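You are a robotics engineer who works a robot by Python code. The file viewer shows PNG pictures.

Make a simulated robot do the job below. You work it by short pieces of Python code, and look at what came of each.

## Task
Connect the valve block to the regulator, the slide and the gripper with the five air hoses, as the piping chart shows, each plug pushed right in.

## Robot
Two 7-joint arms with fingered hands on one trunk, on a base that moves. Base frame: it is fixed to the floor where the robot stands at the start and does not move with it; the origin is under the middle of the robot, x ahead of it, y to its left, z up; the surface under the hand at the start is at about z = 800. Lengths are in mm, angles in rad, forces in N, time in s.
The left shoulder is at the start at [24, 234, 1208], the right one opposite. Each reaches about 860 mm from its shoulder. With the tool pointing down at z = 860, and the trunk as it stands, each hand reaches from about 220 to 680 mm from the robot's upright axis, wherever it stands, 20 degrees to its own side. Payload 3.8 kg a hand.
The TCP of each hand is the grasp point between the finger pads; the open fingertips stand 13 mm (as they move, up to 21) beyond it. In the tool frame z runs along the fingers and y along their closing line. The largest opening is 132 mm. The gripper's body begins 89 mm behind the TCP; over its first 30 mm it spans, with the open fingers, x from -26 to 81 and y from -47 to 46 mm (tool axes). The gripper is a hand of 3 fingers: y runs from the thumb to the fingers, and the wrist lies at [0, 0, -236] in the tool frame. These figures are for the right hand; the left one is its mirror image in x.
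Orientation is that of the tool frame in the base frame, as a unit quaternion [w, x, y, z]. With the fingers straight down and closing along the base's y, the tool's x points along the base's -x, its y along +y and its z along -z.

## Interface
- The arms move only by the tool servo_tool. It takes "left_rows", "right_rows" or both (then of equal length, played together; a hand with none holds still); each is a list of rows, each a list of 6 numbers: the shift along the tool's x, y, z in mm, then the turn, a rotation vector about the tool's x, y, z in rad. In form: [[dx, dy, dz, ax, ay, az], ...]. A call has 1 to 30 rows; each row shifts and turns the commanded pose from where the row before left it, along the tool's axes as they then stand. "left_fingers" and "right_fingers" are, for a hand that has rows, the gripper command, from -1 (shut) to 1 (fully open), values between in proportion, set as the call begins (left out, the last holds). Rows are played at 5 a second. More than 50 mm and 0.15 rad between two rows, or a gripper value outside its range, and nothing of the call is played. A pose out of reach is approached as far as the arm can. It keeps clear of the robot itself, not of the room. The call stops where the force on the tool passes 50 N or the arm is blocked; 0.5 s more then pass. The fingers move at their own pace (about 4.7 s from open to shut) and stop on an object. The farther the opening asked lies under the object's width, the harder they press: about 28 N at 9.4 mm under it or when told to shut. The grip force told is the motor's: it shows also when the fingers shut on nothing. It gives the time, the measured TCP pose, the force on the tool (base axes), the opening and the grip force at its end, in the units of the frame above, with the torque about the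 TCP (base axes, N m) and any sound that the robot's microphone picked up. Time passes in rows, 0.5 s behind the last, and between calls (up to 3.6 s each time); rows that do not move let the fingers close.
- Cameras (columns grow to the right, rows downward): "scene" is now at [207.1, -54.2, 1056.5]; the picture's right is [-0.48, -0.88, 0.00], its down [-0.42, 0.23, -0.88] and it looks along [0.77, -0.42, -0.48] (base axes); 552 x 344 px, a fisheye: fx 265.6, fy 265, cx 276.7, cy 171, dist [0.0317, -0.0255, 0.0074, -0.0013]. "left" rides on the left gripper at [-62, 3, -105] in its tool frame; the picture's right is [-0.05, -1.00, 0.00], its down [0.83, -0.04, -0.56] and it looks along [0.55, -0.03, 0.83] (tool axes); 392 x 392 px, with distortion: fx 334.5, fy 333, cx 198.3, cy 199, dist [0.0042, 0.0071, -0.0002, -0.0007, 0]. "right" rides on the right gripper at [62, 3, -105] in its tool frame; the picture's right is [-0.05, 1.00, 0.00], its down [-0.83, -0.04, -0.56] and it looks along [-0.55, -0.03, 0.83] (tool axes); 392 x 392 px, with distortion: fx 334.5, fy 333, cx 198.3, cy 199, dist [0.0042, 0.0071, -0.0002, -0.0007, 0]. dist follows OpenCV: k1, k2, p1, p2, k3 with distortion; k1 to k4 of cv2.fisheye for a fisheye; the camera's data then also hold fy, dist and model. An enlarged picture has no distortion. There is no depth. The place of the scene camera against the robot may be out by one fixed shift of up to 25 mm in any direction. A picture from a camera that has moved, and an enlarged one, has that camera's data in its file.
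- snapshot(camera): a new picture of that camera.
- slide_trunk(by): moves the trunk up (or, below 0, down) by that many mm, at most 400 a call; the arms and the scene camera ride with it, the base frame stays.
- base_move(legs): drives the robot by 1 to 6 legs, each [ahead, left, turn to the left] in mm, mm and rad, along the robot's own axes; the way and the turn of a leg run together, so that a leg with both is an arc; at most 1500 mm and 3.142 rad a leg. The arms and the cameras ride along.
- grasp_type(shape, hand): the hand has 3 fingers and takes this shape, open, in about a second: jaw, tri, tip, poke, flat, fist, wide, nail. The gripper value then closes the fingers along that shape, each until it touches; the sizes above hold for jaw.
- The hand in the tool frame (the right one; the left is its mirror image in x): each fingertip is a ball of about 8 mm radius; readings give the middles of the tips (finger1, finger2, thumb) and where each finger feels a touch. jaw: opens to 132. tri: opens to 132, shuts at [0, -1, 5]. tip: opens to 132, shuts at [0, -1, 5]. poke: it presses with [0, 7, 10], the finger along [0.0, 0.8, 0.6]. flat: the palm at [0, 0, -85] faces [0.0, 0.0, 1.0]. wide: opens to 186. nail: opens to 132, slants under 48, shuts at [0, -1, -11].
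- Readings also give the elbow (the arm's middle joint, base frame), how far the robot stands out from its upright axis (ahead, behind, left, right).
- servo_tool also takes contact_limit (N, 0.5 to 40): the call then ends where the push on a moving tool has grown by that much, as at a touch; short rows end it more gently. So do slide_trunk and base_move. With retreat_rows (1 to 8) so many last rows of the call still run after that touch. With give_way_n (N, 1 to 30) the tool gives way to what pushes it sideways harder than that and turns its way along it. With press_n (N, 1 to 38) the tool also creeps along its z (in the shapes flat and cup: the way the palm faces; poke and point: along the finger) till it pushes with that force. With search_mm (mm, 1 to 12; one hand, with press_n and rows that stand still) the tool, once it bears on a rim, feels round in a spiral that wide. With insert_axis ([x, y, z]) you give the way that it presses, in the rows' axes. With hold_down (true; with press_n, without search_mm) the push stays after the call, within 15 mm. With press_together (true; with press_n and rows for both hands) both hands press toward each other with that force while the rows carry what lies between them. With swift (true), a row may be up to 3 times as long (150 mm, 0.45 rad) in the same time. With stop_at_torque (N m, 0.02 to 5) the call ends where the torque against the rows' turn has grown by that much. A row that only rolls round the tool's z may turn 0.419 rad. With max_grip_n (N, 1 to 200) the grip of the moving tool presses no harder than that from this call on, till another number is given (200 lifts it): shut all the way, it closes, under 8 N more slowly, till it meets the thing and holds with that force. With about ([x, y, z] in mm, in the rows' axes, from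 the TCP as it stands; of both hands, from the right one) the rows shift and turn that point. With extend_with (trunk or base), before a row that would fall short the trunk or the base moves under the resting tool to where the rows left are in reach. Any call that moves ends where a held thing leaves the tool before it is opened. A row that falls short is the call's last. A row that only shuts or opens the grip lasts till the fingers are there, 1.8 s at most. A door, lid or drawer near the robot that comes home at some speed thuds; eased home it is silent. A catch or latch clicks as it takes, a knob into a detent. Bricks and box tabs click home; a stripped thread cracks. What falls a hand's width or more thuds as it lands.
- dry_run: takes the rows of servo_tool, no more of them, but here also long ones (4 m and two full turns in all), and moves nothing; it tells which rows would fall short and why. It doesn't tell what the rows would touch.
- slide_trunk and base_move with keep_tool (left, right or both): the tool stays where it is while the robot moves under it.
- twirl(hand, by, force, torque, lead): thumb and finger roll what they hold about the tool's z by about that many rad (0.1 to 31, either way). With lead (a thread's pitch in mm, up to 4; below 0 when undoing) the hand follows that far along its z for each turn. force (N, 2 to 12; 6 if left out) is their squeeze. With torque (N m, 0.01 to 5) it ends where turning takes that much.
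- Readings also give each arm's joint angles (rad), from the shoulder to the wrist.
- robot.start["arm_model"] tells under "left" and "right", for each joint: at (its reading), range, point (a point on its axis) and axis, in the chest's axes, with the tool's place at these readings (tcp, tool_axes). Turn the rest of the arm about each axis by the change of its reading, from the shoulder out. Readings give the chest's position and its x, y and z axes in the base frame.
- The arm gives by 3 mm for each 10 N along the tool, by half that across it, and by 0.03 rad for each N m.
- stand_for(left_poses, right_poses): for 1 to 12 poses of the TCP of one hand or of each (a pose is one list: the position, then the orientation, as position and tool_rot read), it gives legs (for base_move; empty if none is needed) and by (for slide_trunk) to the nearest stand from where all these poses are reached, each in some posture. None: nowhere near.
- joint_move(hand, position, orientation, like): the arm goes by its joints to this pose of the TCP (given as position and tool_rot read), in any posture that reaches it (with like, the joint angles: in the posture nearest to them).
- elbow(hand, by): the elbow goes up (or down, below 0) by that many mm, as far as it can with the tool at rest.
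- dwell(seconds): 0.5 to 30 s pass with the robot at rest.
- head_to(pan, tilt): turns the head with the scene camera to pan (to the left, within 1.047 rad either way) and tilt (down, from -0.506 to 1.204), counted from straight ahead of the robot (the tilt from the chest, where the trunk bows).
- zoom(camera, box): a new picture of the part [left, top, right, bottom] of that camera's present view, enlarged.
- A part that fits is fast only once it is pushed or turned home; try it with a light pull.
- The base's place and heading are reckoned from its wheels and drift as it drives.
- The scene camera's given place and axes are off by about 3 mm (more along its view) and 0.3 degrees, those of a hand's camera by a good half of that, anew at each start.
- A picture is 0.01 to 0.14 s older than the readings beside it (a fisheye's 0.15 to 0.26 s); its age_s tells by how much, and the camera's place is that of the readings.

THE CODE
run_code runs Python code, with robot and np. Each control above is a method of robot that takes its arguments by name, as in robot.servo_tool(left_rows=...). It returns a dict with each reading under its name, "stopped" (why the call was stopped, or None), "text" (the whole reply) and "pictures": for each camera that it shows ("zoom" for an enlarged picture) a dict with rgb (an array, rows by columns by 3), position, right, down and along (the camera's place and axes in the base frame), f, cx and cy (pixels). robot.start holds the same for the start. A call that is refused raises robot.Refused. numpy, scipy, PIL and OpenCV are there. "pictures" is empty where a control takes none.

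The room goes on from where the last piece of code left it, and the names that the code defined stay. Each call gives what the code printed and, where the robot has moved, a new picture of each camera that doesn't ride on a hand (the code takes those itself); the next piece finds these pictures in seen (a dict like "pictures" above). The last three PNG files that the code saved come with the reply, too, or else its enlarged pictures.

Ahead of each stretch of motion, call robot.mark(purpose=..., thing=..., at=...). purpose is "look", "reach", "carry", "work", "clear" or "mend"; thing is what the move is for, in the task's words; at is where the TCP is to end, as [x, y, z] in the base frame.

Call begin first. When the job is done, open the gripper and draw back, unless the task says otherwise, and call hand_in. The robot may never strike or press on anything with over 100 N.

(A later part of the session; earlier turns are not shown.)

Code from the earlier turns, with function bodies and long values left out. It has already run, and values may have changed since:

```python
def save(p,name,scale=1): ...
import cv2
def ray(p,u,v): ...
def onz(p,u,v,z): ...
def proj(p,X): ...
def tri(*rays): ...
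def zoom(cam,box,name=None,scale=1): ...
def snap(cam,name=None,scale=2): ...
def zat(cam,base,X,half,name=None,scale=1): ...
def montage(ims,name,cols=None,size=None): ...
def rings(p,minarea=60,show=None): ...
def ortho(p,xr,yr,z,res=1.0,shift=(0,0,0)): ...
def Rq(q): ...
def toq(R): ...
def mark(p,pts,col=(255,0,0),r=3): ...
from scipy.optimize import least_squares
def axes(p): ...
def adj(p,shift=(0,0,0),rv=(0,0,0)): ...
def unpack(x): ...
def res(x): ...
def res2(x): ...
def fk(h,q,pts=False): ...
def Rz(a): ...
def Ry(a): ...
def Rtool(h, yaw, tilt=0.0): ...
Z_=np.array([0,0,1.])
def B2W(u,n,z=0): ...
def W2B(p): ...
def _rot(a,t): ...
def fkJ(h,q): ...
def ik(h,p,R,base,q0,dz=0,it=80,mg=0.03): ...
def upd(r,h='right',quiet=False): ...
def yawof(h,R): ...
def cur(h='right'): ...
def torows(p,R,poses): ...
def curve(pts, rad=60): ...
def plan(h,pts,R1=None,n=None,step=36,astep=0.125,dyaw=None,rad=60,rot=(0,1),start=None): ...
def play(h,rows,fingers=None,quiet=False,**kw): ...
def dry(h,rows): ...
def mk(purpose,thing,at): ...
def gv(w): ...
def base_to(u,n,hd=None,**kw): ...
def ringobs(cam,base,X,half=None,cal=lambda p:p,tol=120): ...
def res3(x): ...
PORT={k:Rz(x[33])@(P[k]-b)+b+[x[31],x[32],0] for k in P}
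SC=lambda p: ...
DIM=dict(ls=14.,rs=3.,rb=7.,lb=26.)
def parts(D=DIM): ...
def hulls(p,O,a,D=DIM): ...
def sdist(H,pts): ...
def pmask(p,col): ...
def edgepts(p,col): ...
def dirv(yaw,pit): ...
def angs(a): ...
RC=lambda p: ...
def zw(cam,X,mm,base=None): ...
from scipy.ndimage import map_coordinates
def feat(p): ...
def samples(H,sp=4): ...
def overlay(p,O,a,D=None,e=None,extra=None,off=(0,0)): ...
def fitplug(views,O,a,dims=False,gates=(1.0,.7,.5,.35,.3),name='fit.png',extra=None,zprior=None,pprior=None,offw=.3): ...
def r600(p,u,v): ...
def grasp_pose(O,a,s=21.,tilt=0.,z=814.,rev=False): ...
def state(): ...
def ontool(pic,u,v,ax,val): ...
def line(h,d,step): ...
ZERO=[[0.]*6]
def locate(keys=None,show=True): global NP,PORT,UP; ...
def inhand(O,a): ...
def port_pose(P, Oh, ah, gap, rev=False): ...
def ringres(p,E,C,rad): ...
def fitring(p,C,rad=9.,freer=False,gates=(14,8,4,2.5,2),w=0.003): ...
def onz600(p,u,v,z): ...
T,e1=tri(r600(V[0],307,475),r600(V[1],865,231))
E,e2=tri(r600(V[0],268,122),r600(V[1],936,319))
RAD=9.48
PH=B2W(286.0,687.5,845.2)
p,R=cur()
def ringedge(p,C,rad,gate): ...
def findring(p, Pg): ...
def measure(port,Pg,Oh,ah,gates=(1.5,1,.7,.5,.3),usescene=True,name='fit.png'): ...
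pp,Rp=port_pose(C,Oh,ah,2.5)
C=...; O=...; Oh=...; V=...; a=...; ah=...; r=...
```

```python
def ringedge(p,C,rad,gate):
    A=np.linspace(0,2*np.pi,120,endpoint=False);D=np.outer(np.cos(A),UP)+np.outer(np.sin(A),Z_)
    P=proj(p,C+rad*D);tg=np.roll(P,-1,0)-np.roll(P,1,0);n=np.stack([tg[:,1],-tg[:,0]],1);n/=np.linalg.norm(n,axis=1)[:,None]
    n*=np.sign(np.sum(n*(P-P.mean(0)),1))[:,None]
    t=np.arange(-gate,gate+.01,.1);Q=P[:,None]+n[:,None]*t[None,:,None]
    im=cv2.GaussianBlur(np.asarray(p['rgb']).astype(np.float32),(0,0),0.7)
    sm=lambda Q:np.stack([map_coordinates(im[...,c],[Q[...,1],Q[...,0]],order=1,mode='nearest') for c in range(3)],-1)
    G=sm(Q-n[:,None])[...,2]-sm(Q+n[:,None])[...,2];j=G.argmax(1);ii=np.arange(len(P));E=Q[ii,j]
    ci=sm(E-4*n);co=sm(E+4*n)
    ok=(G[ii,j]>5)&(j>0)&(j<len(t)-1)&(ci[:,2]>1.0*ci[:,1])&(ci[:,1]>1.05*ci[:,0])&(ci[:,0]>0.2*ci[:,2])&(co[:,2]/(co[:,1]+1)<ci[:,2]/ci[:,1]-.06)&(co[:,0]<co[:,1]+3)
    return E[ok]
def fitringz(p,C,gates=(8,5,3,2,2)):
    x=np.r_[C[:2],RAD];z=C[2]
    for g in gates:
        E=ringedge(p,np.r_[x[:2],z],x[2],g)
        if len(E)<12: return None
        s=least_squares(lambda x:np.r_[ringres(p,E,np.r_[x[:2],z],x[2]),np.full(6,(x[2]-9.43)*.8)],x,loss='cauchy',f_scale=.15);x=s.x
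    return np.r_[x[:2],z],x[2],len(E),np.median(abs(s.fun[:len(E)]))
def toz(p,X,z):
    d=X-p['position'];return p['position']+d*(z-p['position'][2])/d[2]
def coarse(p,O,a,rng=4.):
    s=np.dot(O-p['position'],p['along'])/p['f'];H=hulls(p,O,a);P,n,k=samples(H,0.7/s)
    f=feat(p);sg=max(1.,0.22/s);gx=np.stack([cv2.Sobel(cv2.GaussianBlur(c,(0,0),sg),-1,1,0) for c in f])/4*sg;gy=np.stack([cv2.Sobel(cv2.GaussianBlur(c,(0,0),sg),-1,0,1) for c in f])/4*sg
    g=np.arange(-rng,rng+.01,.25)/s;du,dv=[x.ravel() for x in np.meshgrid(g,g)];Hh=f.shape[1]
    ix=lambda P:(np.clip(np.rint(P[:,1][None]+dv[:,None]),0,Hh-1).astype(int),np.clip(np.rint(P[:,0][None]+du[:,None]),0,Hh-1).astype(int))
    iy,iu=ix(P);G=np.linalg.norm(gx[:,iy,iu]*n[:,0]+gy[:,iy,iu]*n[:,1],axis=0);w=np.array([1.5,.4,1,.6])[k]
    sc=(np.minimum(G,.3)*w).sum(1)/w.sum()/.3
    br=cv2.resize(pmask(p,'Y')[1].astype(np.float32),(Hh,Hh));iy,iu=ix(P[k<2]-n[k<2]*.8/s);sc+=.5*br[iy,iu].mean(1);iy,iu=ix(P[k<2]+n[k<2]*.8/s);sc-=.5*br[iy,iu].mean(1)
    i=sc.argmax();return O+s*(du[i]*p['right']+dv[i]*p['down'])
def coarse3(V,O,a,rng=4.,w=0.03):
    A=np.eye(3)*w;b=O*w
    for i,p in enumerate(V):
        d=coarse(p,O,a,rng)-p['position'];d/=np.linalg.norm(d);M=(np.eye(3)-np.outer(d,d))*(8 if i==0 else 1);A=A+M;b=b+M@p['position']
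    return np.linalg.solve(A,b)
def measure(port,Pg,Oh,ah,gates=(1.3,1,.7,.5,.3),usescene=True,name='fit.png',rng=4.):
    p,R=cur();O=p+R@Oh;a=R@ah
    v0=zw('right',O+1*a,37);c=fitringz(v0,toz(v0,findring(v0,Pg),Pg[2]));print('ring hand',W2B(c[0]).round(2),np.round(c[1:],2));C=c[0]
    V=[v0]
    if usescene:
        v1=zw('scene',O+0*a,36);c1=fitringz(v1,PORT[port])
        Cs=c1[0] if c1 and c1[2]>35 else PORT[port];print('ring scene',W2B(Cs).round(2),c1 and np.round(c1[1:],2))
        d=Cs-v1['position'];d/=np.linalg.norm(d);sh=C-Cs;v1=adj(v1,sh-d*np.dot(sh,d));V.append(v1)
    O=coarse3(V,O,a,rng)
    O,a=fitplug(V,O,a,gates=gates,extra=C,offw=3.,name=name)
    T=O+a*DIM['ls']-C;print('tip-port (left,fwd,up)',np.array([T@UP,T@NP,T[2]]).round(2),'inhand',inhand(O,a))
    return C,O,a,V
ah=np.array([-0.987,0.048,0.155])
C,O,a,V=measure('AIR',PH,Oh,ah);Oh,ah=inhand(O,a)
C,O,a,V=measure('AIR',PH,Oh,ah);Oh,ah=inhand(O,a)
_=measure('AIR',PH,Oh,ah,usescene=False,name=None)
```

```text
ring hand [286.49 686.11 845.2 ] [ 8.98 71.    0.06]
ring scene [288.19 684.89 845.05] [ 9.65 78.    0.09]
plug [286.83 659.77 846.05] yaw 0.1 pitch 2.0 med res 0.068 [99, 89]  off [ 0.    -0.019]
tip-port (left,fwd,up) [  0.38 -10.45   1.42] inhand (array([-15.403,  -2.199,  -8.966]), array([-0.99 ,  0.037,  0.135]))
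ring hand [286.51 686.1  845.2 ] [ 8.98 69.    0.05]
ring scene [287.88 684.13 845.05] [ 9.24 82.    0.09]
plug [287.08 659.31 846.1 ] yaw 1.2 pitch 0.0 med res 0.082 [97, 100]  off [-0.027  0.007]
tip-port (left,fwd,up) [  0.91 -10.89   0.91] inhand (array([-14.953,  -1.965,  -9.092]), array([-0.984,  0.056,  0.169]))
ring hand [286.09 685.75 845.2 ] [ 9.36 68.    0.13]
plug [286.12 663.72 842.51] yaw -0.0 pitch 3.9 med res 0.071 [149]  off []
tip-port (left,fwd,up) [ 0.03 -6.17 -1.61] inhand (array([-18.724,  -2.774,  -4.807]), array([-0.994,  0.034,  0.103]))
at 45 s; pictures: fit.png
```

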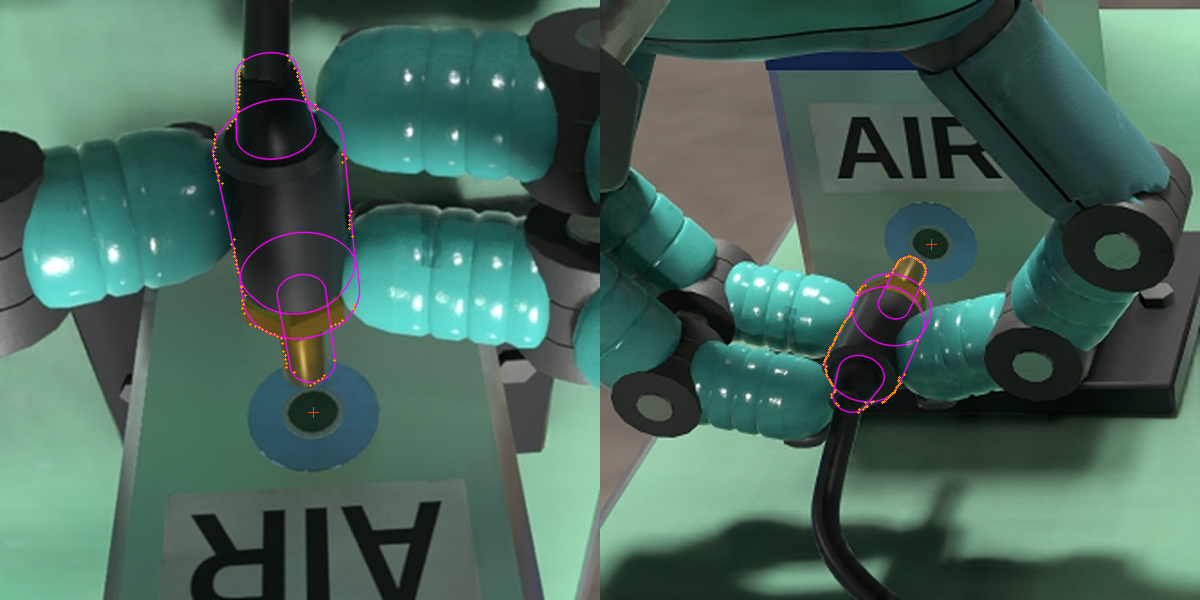

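```python
def ringedge2(p,C,rad,gate,sign):
    A=np.linspace(0,2*np.pi,120,endpoint=False);D=np.outer(np.cos(A),UP)+np.outer(np.sin(A),Z_)
    t=np.arange(-gate,gate+.001,.02);X=C+(rad+t)[None,:,None]*D[:,None]
    im=cv2.GaussianBlur(np.asarray(p['rgb']).astype(np.float32),(0,0),1.0)
    def sm(X):
        Q=proj(p,X.reshape(-1,3)).reshape(X.shape[:-1]+(2,))
        return np.stack([map_coordinates(im[...,c],[Q[...,1],Q[...,0]],order=1,mode='nearest') for c in range(3)],-1)
    ch=lambda c:c[...,2]-c[...,1]
    G=ch(sm(X-sign*.25*D[:,None]))-ch(sm(X+sign*.25*D[:,None]));j=G.argmax(1);ii=np.arange(len(A));E=X[ii,j]
    ci=sm(E-sign*.7*D);co=sm(E+sign*.7*D)
    ok=(G[ii,j]>8)&(j>0)&(j<len(t)-1)&(ch(ci)>3)&(ci[:,1]>ci[:,0])&(ci[:,2]<1.5*ci[:,1])&(ch(co)<1)&(co[:,0]<co[:,1]-1)&(co[:,0]>0.3*co[:,1])
    return proj(p,E)[ok]
def fitringz(p,C,gates=(1.5,1,.6,.5)):
    x=np.r_[C[:2],9.45,4.1];z=C[2]
    for g in gates:
        Cc=np.r_[x[:2],z];E=ringedge2(p,Cc,x[2],g,1);E2=ringedge2(p,Cc,x[3],g,-1)
        if len(E)<12: return None
        s=least_squares(lambda x:np.r_[ringres(p,E,np.r_[x[:2],z],x[2]),ringres(p,E2,np.r_[x[:2],z],x[3]),np.full(4,(x[2]-9.45)*.8),np.full(4,(x[3]-4.1)*.8)],x,loss='cauchy',f_scale=.15);x=s.x
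    return np.r_[x[:2],z],x[2],len(E),x[3],len(E2),np.median(abs(s.fun[:-8]))
v0=zw('right',C-NP*7,17);v1=zw('scene',C-NP*7,17)
for i in range(2):
    for v,g in ((zw('right',C-NP*7,17+20*i),C),(zw('scene',C-NP*7,17+20*i),PORT['AIR'])):
        c=fitringz(v,g);print(W2B(c[0]),np.round(c[1:],2))
c0=fitringz(v0,C)[0];c1=fitringz(v1,PORT['AIR'])[0]
u,v=proj(v1,c1)[0];u=int(u);v=int(v);print(proj(v0,c0),u,v,v0['f'],v1['f'])
montage([v0,v1['rgb'][v-60:v+140,u-120:u+80]],'fit.png',size=800)
```

```text
[286.549 686.104 845.2  ] [  9.41 105.     4.36 110.     0.02]
[288.076 684.494 845.055] [  9.48 106.     4.39 109.     0.04]
[286.509 686.025 845.2  ] [  9.39 104.     4.36 108.     0.04]
[288.069 684.481 845.055] [  9.48 106.     4.4  109.     0.04]
[[202.427 242.094]] 275 264 1555.9 2059.2
at 45 s; pictures: fit.png
```

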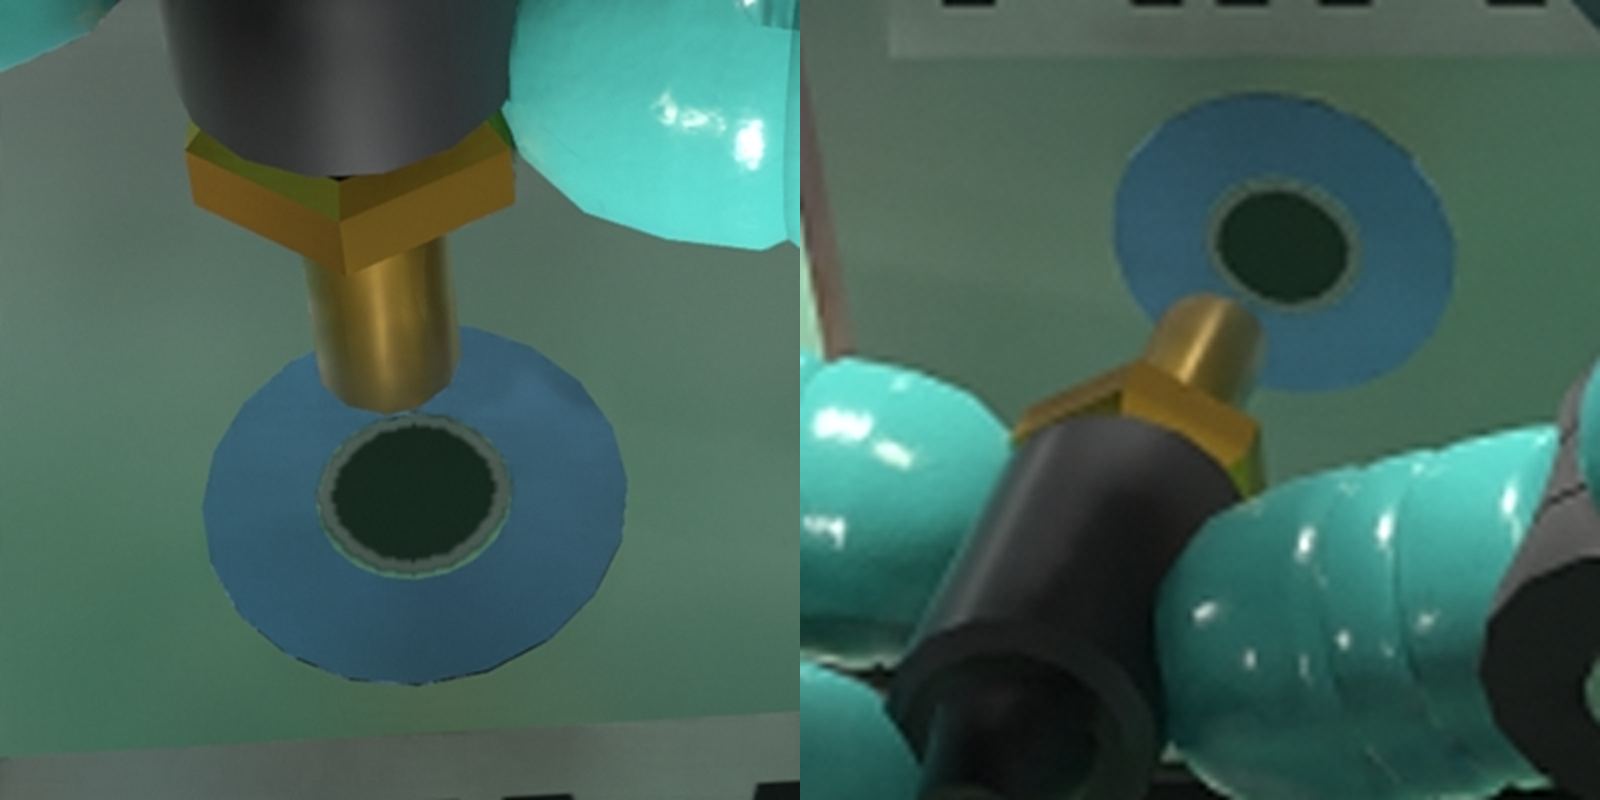

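```python
RAD=9.48
def ringhand(Pg):
    v=zw('right',Pg-NP*5,19);c=fitringz(v,toz(v,findring(v,Pg),Pg[2]))
    C=v['position']+(c[0]-v['position'])*(RAD/c[1] if c[2]>70 else 1)
    print('ring hand',W2B(C).round(2),np.round(c[1:],2));return C,v
def reg(v1,port,C):
    c1=fitringz(v1,PORT[port]);Cs=c1[0] if c1 and c1[2]>35 else PORT[port];print('ring scene',W2B(Cs).round(2),c1 and np.round(c1[1:],2))
    d=Cs-v1['position'];d/=np.linalg.norm(d);sh=C-Cs;return adj(v1,sh-d*np.dot(sh,d))
C,_=ringhand(C);v1r=reg(v1,'AIR',C)
rel=lambda X:np.array([(X-C)@UP,(X-C)@NP,X[2]-C[2]]).round(2)
def tt(a,b):
    X,e=tri(ray(v0,(a[0]+.5)*392/800-.5,(a[1]+.5)*392/800-.5),ray(v1r,(b[0]-800+.5)/4-.5+155,(b[1]+.5)/4-.5+204));return rel(X),np.round(e,2)
print('hex top front',tt((346,275),(1137,361)),'rear',tt((341,220),(1121,387)),'tip',tt((389,358),(1208,341)))
def measure(port,Pg,Oh,ah,gates=(1.3,1,.7,.5,.3),usescene=True,name='fit.png',rng=4.):
    p,R=cur();O=p+R@Oh;a=R@ah
    C,vr=ringhand(Pg);V=[zw('right',O-7*a,26)]
    if usescene: V.append(reg(zw('scene',O+0*a,36),port,C))
    O=coarse3(V,O,a,rng)
    O,a=fitplug(V+[vr],O,a,gates=gates,extra=C,offw=3.,name=name)
    T=O+a*DIM['ls']-C;print('tip-port (left,fwd,up)',np.array([T@UP,T@NP,T[2]]).round(2),'inhand',inhand(O,a))
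    return C,O,a,V
Oh=np.array([-17,-2.4,-7.5]);ah=np.array([-0.987,0.04,0.155])
C,O,a,V=measure('AIR',C,Oh,ah);Oh,ah=inhand(O,a)
_=fitplug(V,O,a,dims=True,offw=3.,name=None)
```

```text
ring hand [286.49 687.03 844.56] [  9.41 105.     4.36 110.     0.02]
ring scene [288.07 684.47 845.05] [  9.48 106.     4.39 109.     0.04]
hex top front (array([ -0.38, -27.3 ,   8.45]), array([0.59, 0.59])) rear (array([ -0.3 , -30.35,   8.48]), array([0.48, 0.48])) tip (array([  0.19, -13.87,   2.18]), array([0.6, 0.6]))
ring hand [286.49 687.07 844.53] [  9.48 105.     4.39 110.     0.02]
ring scene [288.08 684.5  845.05] [  9.48 106.     4.39 109.     0.04]
plug [286.41 660.03 845.87] yaw -0.3 pitch 1.6 med res 0.059 [101, 86, 43]  off [-0.015 -0.026  0.011 -0.005]
tip-port (left,fwd,up) [ -0.16 -11.15   1.79] inhand (array([-15.646,  -2.615,  -8.742]), array([-0.989,  0.03 ,  0.142]))
plug [286.47 659.02 846.61] yaw -0.6 pitch 2.3 med res 0.062 [122, 96] [16.     2.788  6.55  25.126] off [-0.011  0.003]
at 45 s; pictures: fit.png
```

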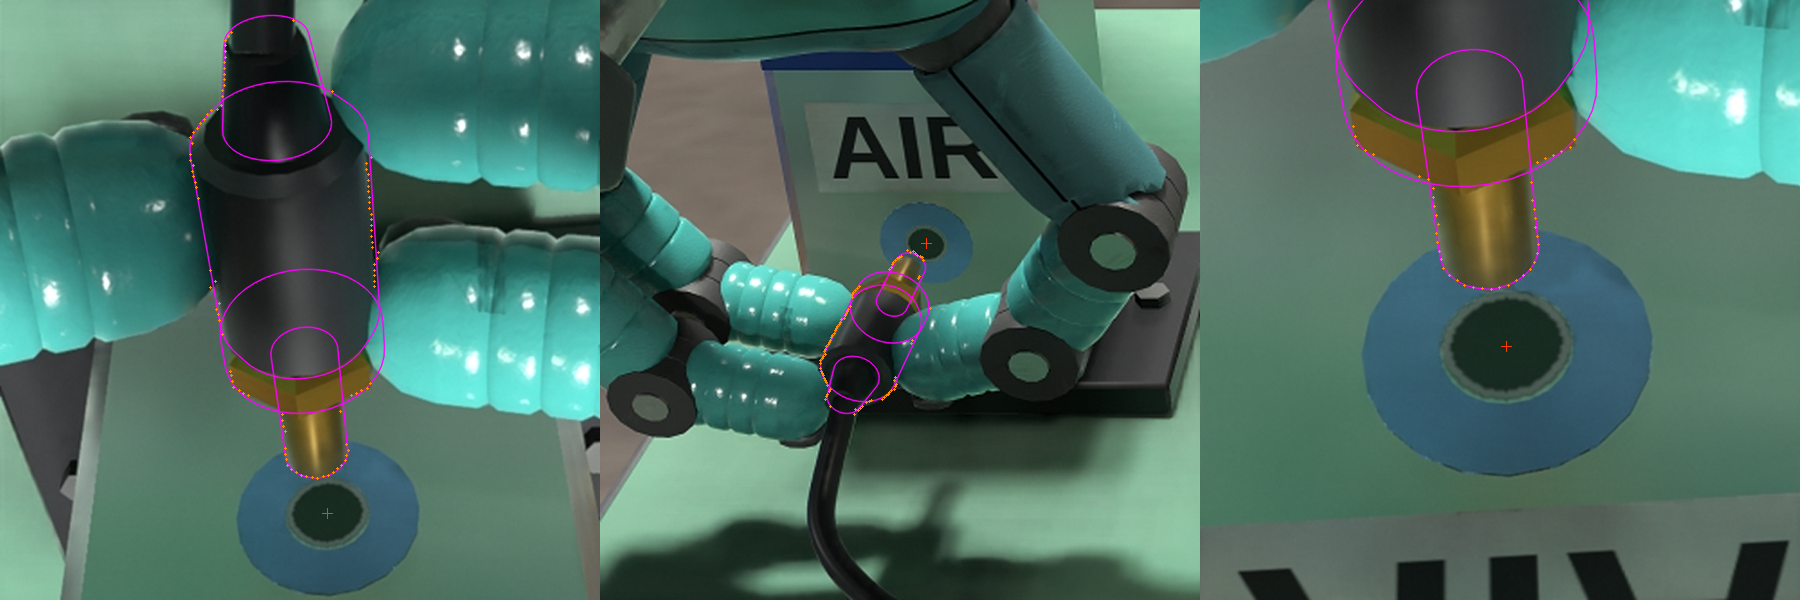

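```python
r=upd(robot.dwell(seconds=0.5));print(r['right_fingertips'])
C,O,a,V=measure('AIR',C,np.array([-17,-2.4,-7.5]),ah);Oh,ah=inhand(O,a)
_=fitplug(V,O,a,dims=True,offw=3.,name=None)
_=fitplug(V,O,a,dims=False,offw=.1,name=None)
```

```text
t 45.0 stop None | tcp [289.4 646.  834.4] yaw -1.9 F [-0.5  0.5  0.1] w 8.1 g 6.7 q [1.189, 0.435, -0.864, 1.141, -2.262, 1.595, 2.878]
   > left_mean force: [0.06, 0.28, 0.19]
   > right_mean force: [-0.03, -0.32, -0.28]
   > right_touch: [[10.4, 4.5, -12.8], [-12.2, 4.7, -10.5], [0.2, -8.9, -12.9]]
   > stops so far: 1
[[12.2, 9.6, -10.5], [-11.6, 10.7, -10.8], [0.5, -15.0, -12.2]]
ring hand [286.75 687.45 844.7 ] [  9.5  105.     4.41 120.     0.02]
ring scene [288.03 684.52 845.05] [  9.48 106.     4.38 103.     0.04]
plug [286.37 659.94 845.82] yaw -0.0 pitch 1.4 med res 0.064 [109, 104, 43]  off [-0.059 -0.025 -0.029 -0.009]
tip-port (left,fwd,up) [ -0.38 -11.62   1.51] inhand (array([-15.725,  -2.518,  -8.881]), array([-0.989,  0.032,  0.146]))
plug [286.29 658.78 846.34] yaw -0.0 pitch 2.2 med res 0.055 [132, 115] [16.235  2.826  6.785 24.027] off [-0.012 -0.004]
plug [286.1  661.99 844.13] yaw -0.1 pitch 1.8 med res 0.047 [126, 103]  off [-1.259 -0.436]
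at 45 s; pictures: scene, fit.png
```

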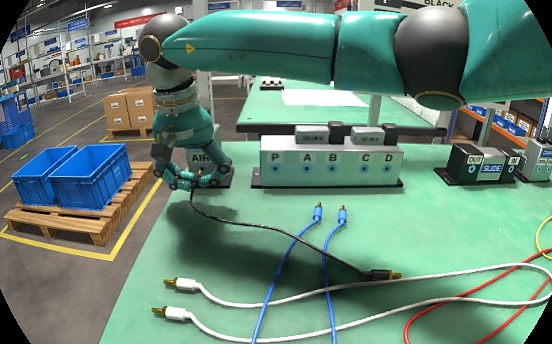

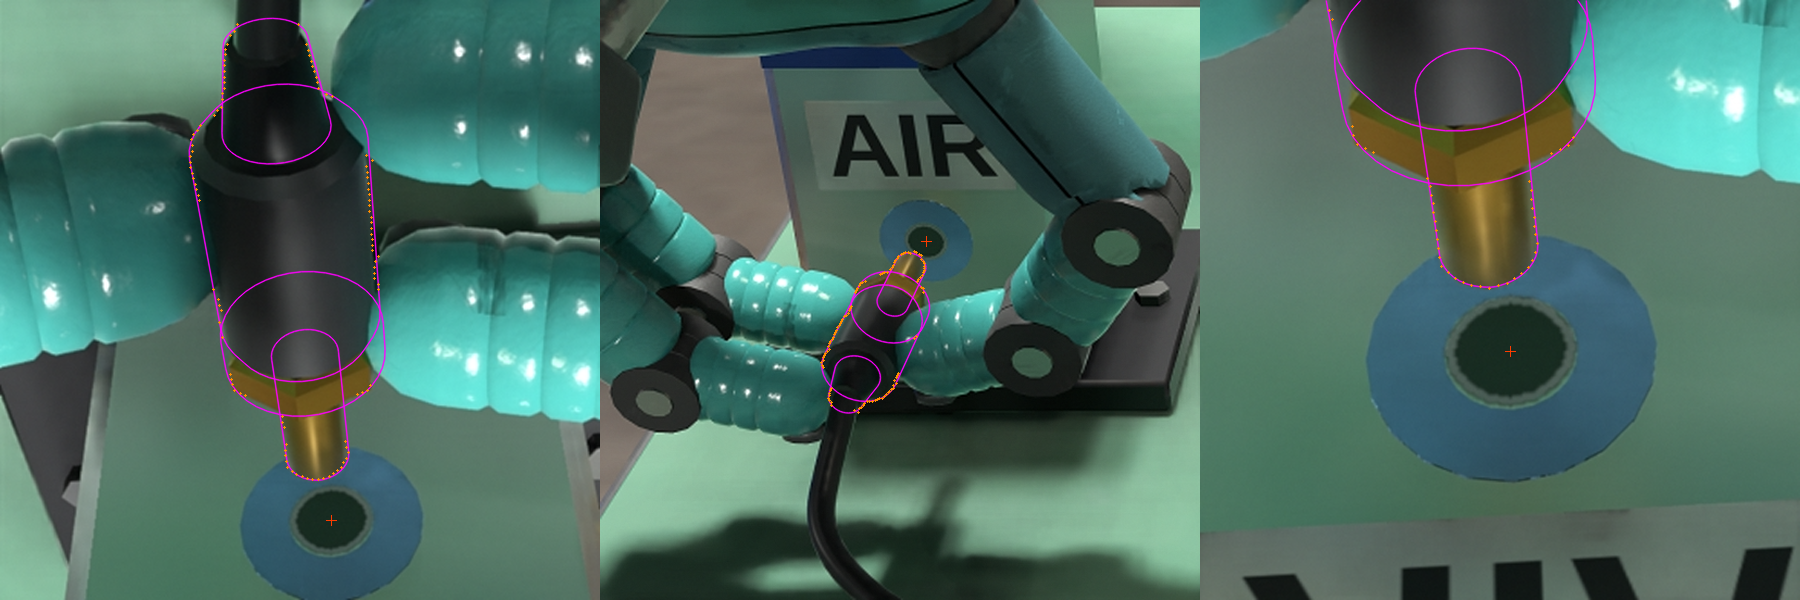

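```python
def look2(C,name='fit.png'):
    V=[zw('right',C-NP*15,32),zw('scene',C-NP*15,36)];montage(V,name,size=600);return V
p,R=cur();mk('work','black hose',p+NP*27)
rows=line('right',NP*6+UP*0.5-Z_*0.9,2)+line('right',NP*12,1.5)+ZERO
r=play('right',rows,contact_limit=5.);print(r['right_fingertips'],r['right_moment'])
V=look2(C)
```

```text
t 47.9 stop None | tcp [289.2 662.5 831. ] yaw -1.9 F [-1.  -4.2 -1.1] w 8.1 g 6.7 q [1.215, 0.417, -0.862, 1.042, -2.255, 1.557, 2.819]
   > right_touch: [[9.8, 4.0, -13.5], [-12.2, 4.9, -11.0], [0.6, -9.6, -12.2]]
   > right joints allow a turn about the tool's z of: [0.349, -5.934]
   > stops so far: 1
[[12.2, 9.6, -10.5], [-11.6, 10.7, -10.8], [-0.3, -16.1, -12.5]] [0.06, -0.05, 0.02]
at 48 s; pictures: scene, fit.png
```

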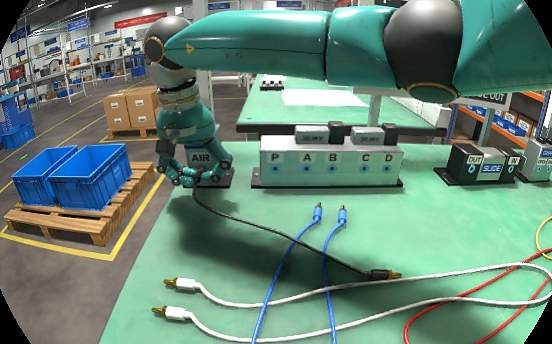

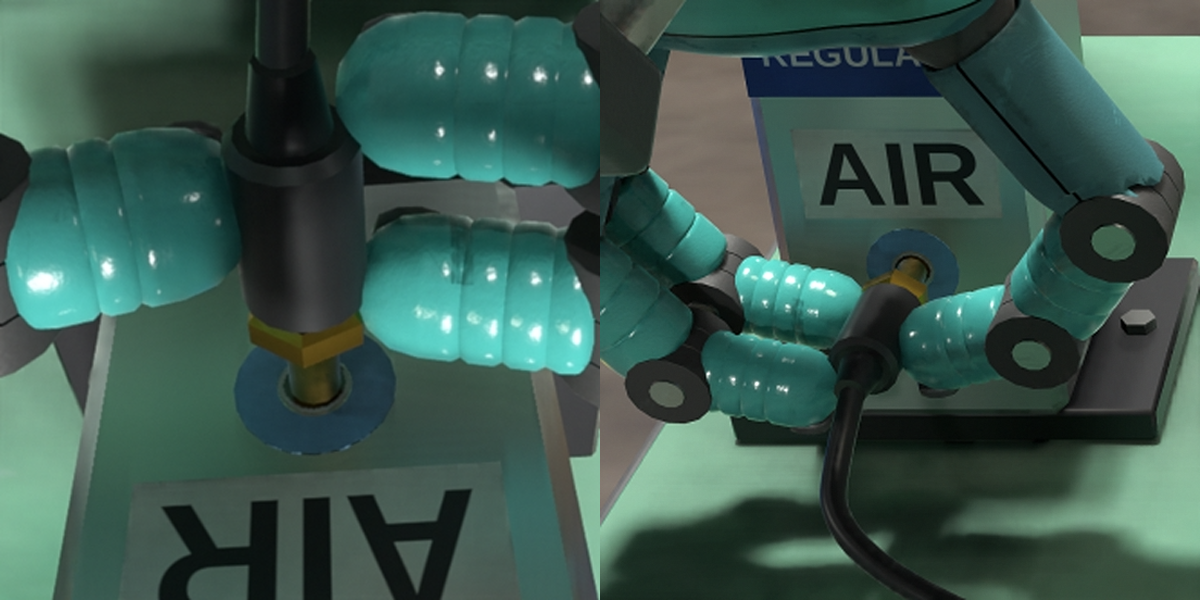

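```python
def seated(C,Og,ag,name='fit.png',usescene=True,port=None):
    # plug pose with the stem hidden in the hole: the axis is tied to the ring's centre
    C2,vr=ringhand(C)
    V=[zw('right',Og-10*ag,26)]
    if usescene: V.append(reg(zw('scene',Og-5*ag,36),port,C2))
    ls=DIM['ls'];DIM['ls']=float(np.clip((C2-Og)@NP,1.8,ls))
    try:
        O=coarse3(V,Og,ag,3.);O,a=fitplug(V+[vr],O,ag,gates=(1.3,1,.7,.5,.3),extra=C2,offw=3.,name=name)
    finally: DIM['ls']=ls
    d=O-C2;print('hex-port (left,fwd,up)',np.array([d@UP,d@NP,d[2]]).round(2),'inhand',inhand(O,a));return C2,O,a
p,R=cur()
C2,O,a=seated(C,p+R@Oh,R@ah,port='AIR')
print(r['right_tool_rot'],r['chest position'])
```

```text
ring hand [286.99 687.49 844.52] [ 9.46 90.    4.4  92.    0.04]
ring scene [287.96 684.55 845.05] [ 9.47 78.    4.39 60.    0.04]
plug [287.3  677.53 844.02] yaw -1.4 pitch 3.3 med res 0.057 [93, 85, 35]  off [-0.004  0.006  0.028  0.01 ]
hex-port (left,fwd,up) [ 0.32 -9.96 -0.5 ] inhand (array([-17.092,  -1.351, -10.294]), array([-0.994,  0.009,  0.11 ]))
[0.083, 0.186, 0.979, -0.015] [98.2, 79.8, 1182.8]
at 48 s; pictures: fit.png
```

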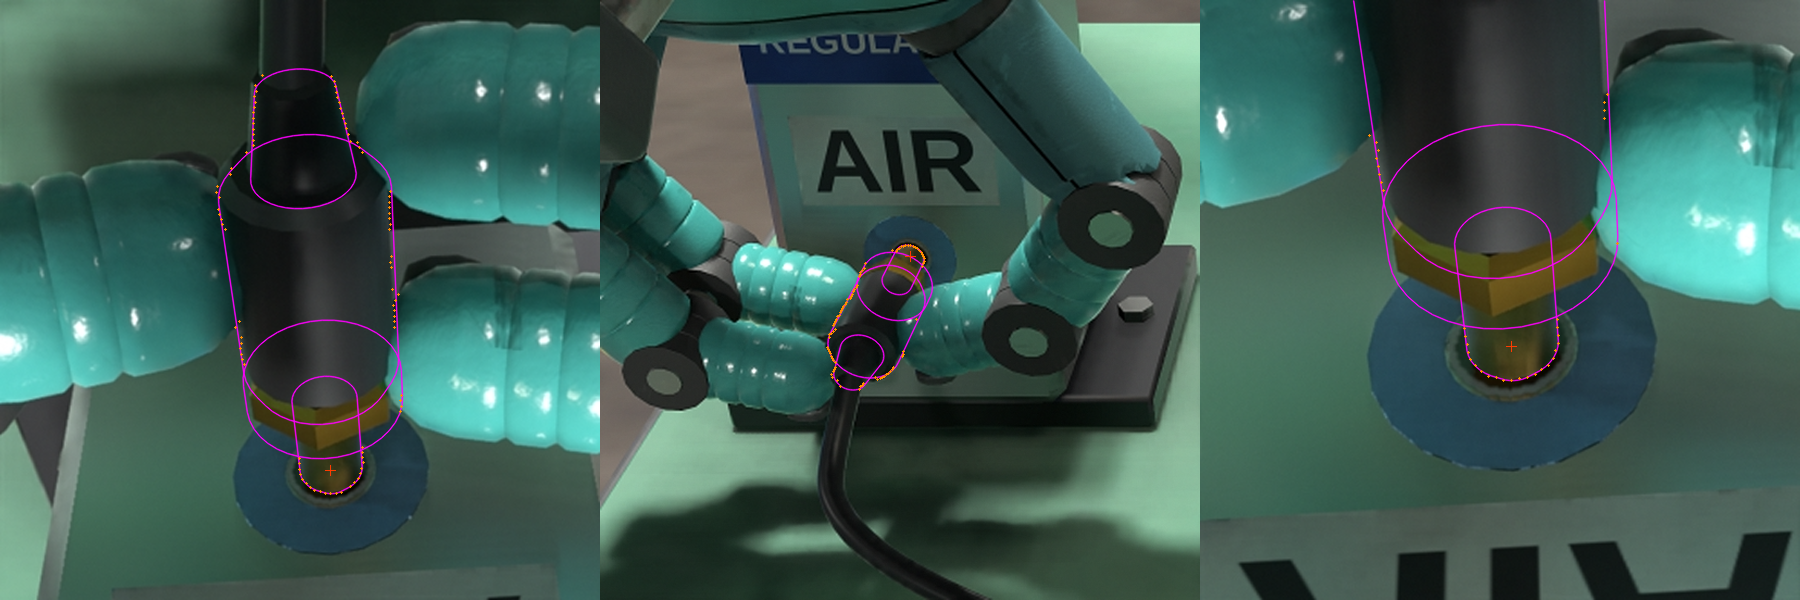

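```python
rows=line('right',NP*2+Z_*1.2,1.2)+line('right',NP*12+Z_*0.8,1.2)+ZERO
r=play('right',rows,contact_limit=14.,max_grip_n=15.);print(r['right_fingertips'],r['right_moment'])
V=look2(C)
```

```text
t 50.9 stop None | tcp [289.4 670.9 832.5] yaw -1.8 F [ -2.2 -15.   -2.4] w 7.0 g 14.9 q [1.232, 0.412, -0.862, 0.993, -2.248, 1.541, 2.787]
   > right_touch: [[10.7, 3.2, -12.9], [-14.2, 10.3, -10.5], [0.2, -8.7, -12.3]]
   > right joints allow a turn about the tool's z of: [0.349, -5.76]
   > stops so far: 1
[[11.6, 8.8, -11.4], [-12.3, 10.2, -10.9], [0.4, -15.1, -13.1]] [-0.05, -0.2, 0.01]
at 51 s; pictures: scene, fit.png
```

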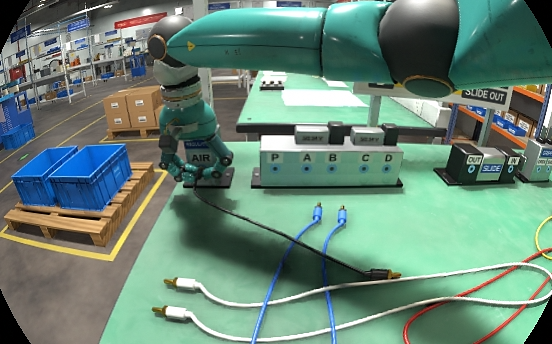

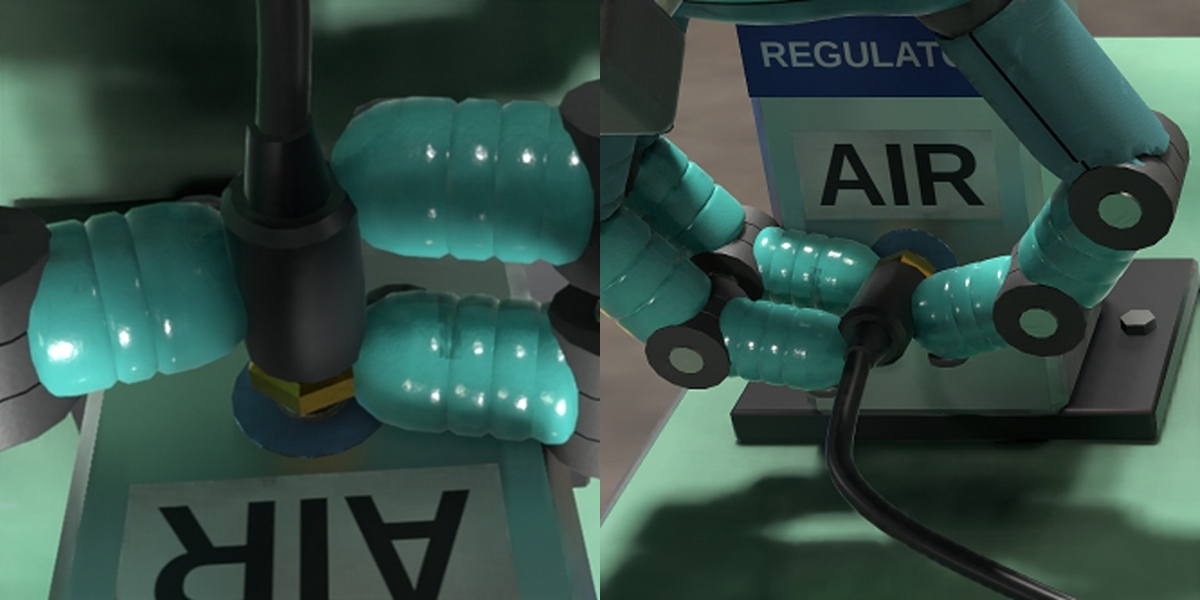

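```python
C2,_=ringhand(C)
X=onz600(V[0],306,417,C2[2]+7.5);print('gap',(C2-X)@NP)
Xr=onz600(V[0],290,229,C2[2]+5.8);print('rear face',(C2-Xr)@NP)
p,R=cur();print('hex in hand',R.T@(X-7.5*Z_-p),'rear',R.T@(Xr-5.8*Z_-p),'face',R.T@(C2-p))
Xs=ontool(V[0],402*392/600,175*392/600,2,-11);print('F1',Xs,'F2',ontool(V[0],420*392/600,360*392/600,2,-11),'T',ontool(V[0],172*392/600,280*392/600,2,-12.7))
```

```text
ring hand [286.65 687.64 844.7 ] [ 9.46 53.    4.28 40.    0.04]
gap 4.696308596949232
rear face 30.128583081624626
hex in hand [-14.058  -2.621  -9.964] rear [ 11.019  -2.525 -14.291] face [-18.676  -2.213  -9.166]
F1 [ 10.338   8.549 -11.   ] F2 [-13.157  10.303 -11.   ] T [  0.147 -15.741 -12.7  ]
at 51 s; pictures: 227_zoom.png
```

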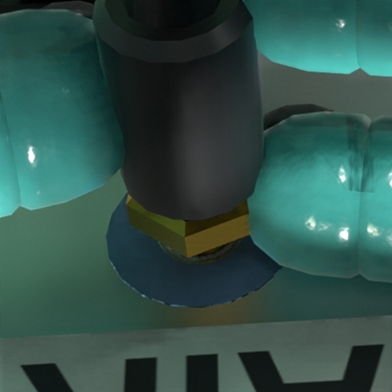

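```python
mk('work','black hose',cur()[0]-NP*3)
rows=line('right',-NP*6,3)+ZERO*2+line('right',-NP*8.6+Z_*0.8,3)+ZERO
r=play('right',rows,fingers=gv(18));print(r['right_fingertips'],r['right_moment'])
V=look2(C)
```

```text
t 52.8 stop None | tcp [288.5 663.3 834.7] yaw -2.3 F [-0.5 -0.8 -0.1] w 18.0 g 0.0 q [1.216, 0.424, -0.864, 1.056, -2.257, 1.564, 2.829]
   > right joints allow a turn about the tool's z of: [0.349, -5.934]
   > stops so far: 1
[[12.3, 15.9, -10.2], [-12.3, 17.3, -11.6], [-0.3, -18.0, -12.3]] [0.0, 0.0, 0.0]
at 53 s; pictures: scene, fit.png
```

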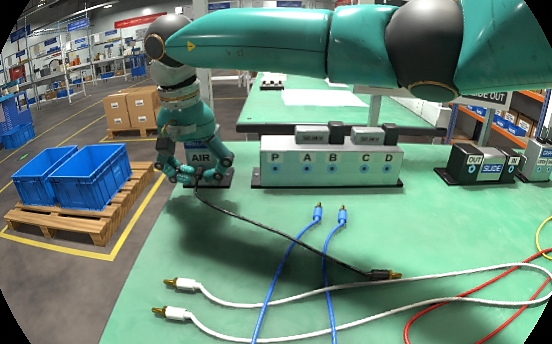

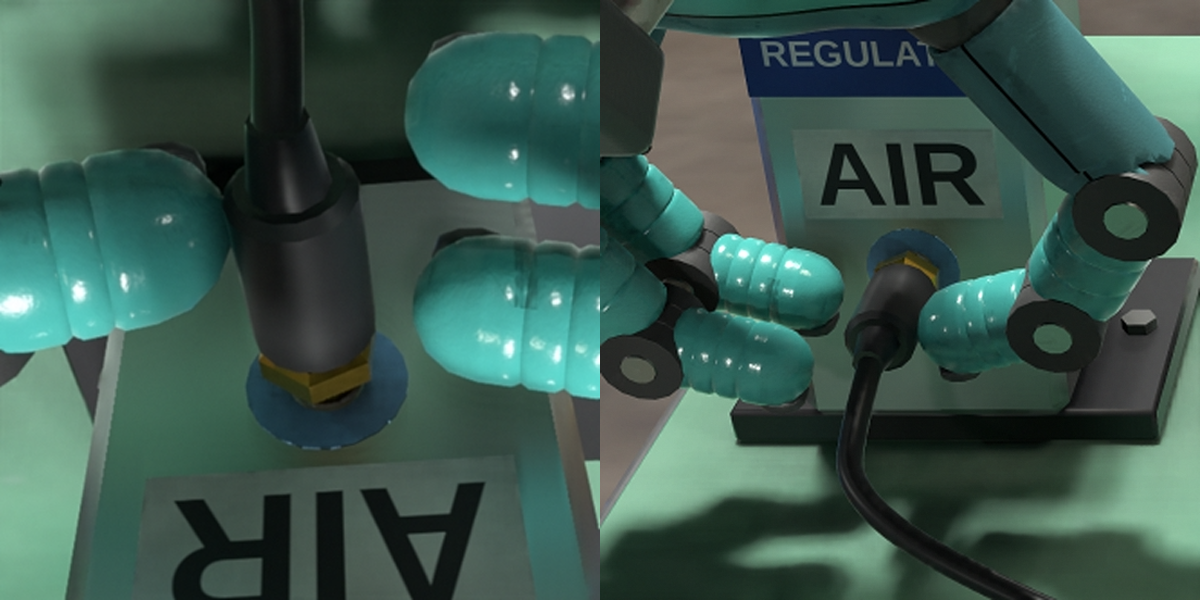

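```python
r=play('right',[[0,0,0.8,0,0,0]]+ZERO*3,fingers=-1,max_grip_n=10.);print(r['right_fingertips'])
V0=look2(C,'fit0.png')
r=play('right',line('right',NP*12,1.2)+ZERO,contact_limit=18.);print(r['right_fingertips'],r['right_moment'])
V=look2(C)
```

```text
t 54.6 stop None | tcp [288.7 662.9 834.8] yaw -2.2 F [ 0.4 -1.5 -0.5] w 6.6 g 6.9 q [1.216, 0.424, -0.864, 1.058, -2.257, 1.564, 2.829]
   > left_mean force: [0.32, 0.18, 0.08]
   > right_mean force: [-0.72, -0.04, 0.07]
   > right_touch: [[6.1, 4.8, -10.8], [-11.3, 4.9, -9.5], [0.3, -10.2, -10.9]]
   > right joints allow a turn about the tool's z of: [0.349, -5.934]
   > stops so far: 1
[[12.1, 7.2, -10.6], [-11.7, 11.1, -10.9], [0.0, -15.9, -11.5]]
t 57.0 stop None | tcp [290.  668.2 834. ] yaw -1.9 F [ -0.5 -14.4   0.1] w 5.9 g 9.9 q [1.23, 0.414, -0.864, 1.009, -2.248, 1.546, 2.8]
   > right_touch: [[6.5, 5.0, -11.2], [-11.1, 3.8, -10.6], [0.1, -8.7, -11.8]]
   > right joints allow a turn about the tool's z of: [0.349, -5.934]
   > heard: snap
   > stops so far: 1
[[12.1, 7.2, -10.6], [-12.8, 10.2, -11.2], [0.2, -14.9, -12.0]] [-0.05, -0.15, 0.03]
at 57 s; pictures: scene, fit0.png, fit.png
```

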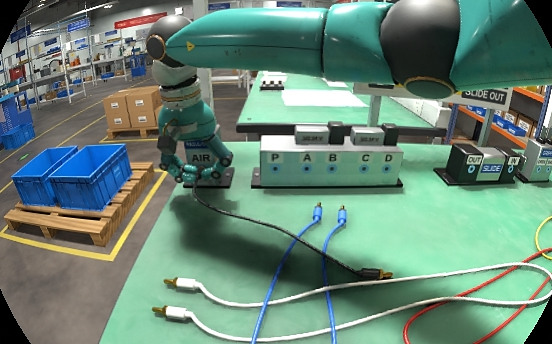

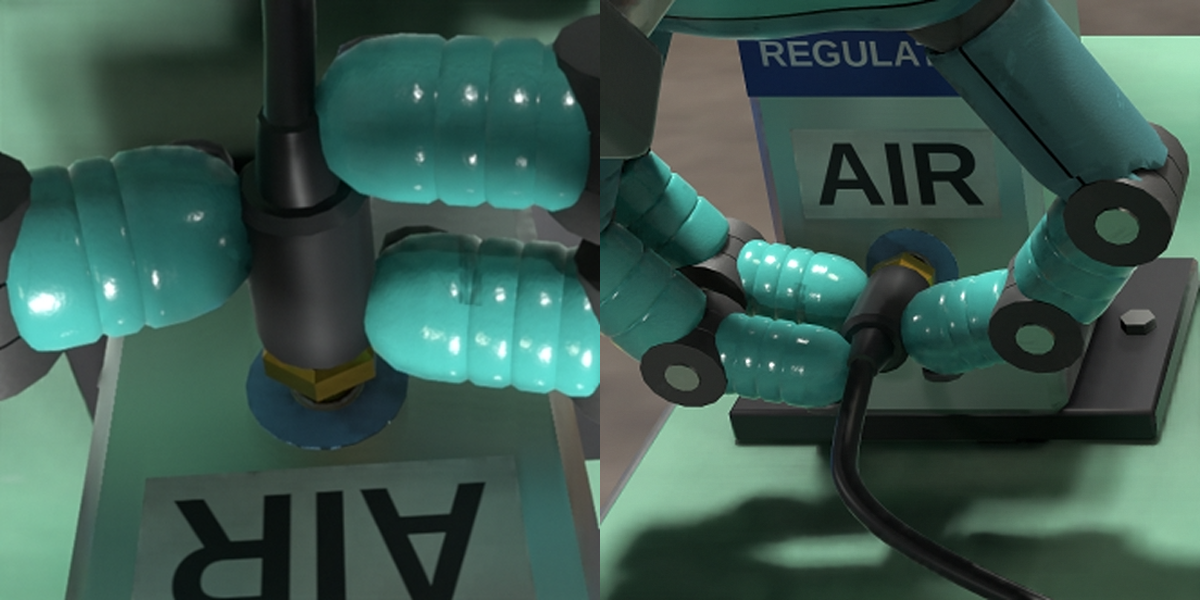

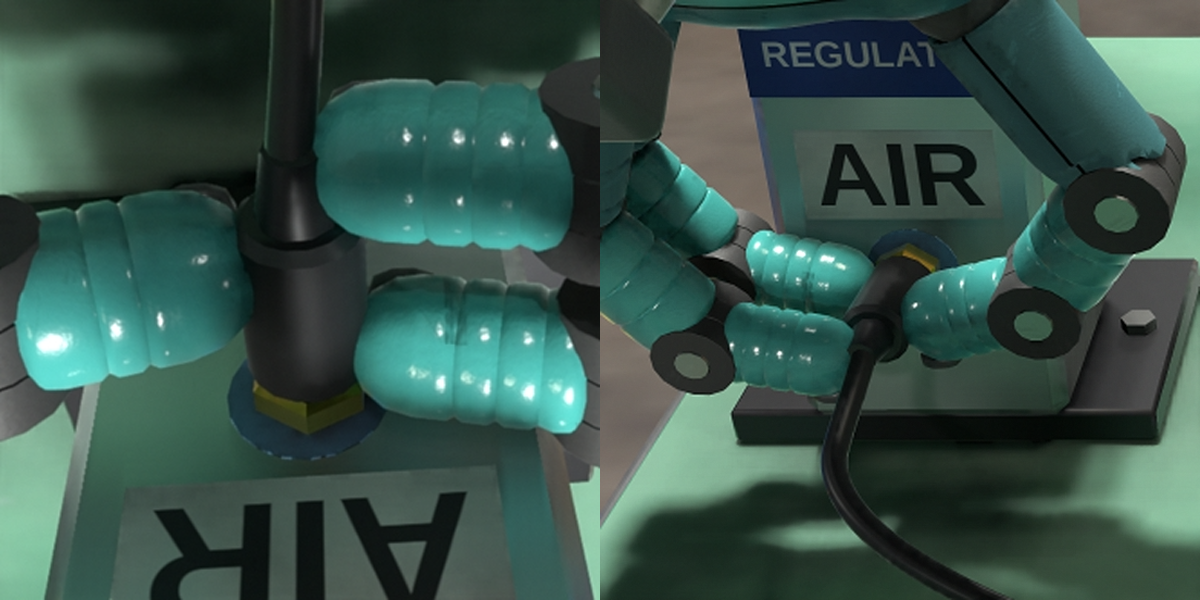

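```python
X=onz600(V[0],307,434,C2[2]+7.5);print('gap',(C2-X)@NP);p,R=cur();print('hex in hand',R.T@(X-7.5*Z_-p))
r=play('right',line('right',-NP*9.5,2.5)+ZERO*2);print(r['right_fingertips'],r['right_moment'])
V=look2(C)
S1=snap('scene');ZK=SC(zoom('scene',[335,240,410,300]));save(ZK,'z0.png',2)
```

```text
gap 1.7431490090917874
hex in hand [-19.34   -3.174  -7.519]
t 58.3 stop None | tcp [288.  667.8 834.5] yaw -1.9 F [2.4 2.3 1. ] w 5.6 g 10.1 q [1.222, 0.422, -0.864, 1.037, -2.255, 1.555, 2.815]
   > left_mean force: [0.3, -0.31, -0.33]
   > right_mean force: [2.45, 1.7, 0.37]
   > right_touch: [[6.1, 4.9, -10.5], [-12.6, 5.3, -10.1], [0.4, -7.9, -11.5]]
   > right joints allow a turn about the tool's z of: [0.349, -5.934]
   > stops so far: 1
[[12.1, 7.2, -10.6], [-11.7, 11.3, -10.1], [0.2, -14.9, -12.0]] [-0.01, 0.04, 0.1]
at 58 s; pictures: scene, fit.png, z0.png
```

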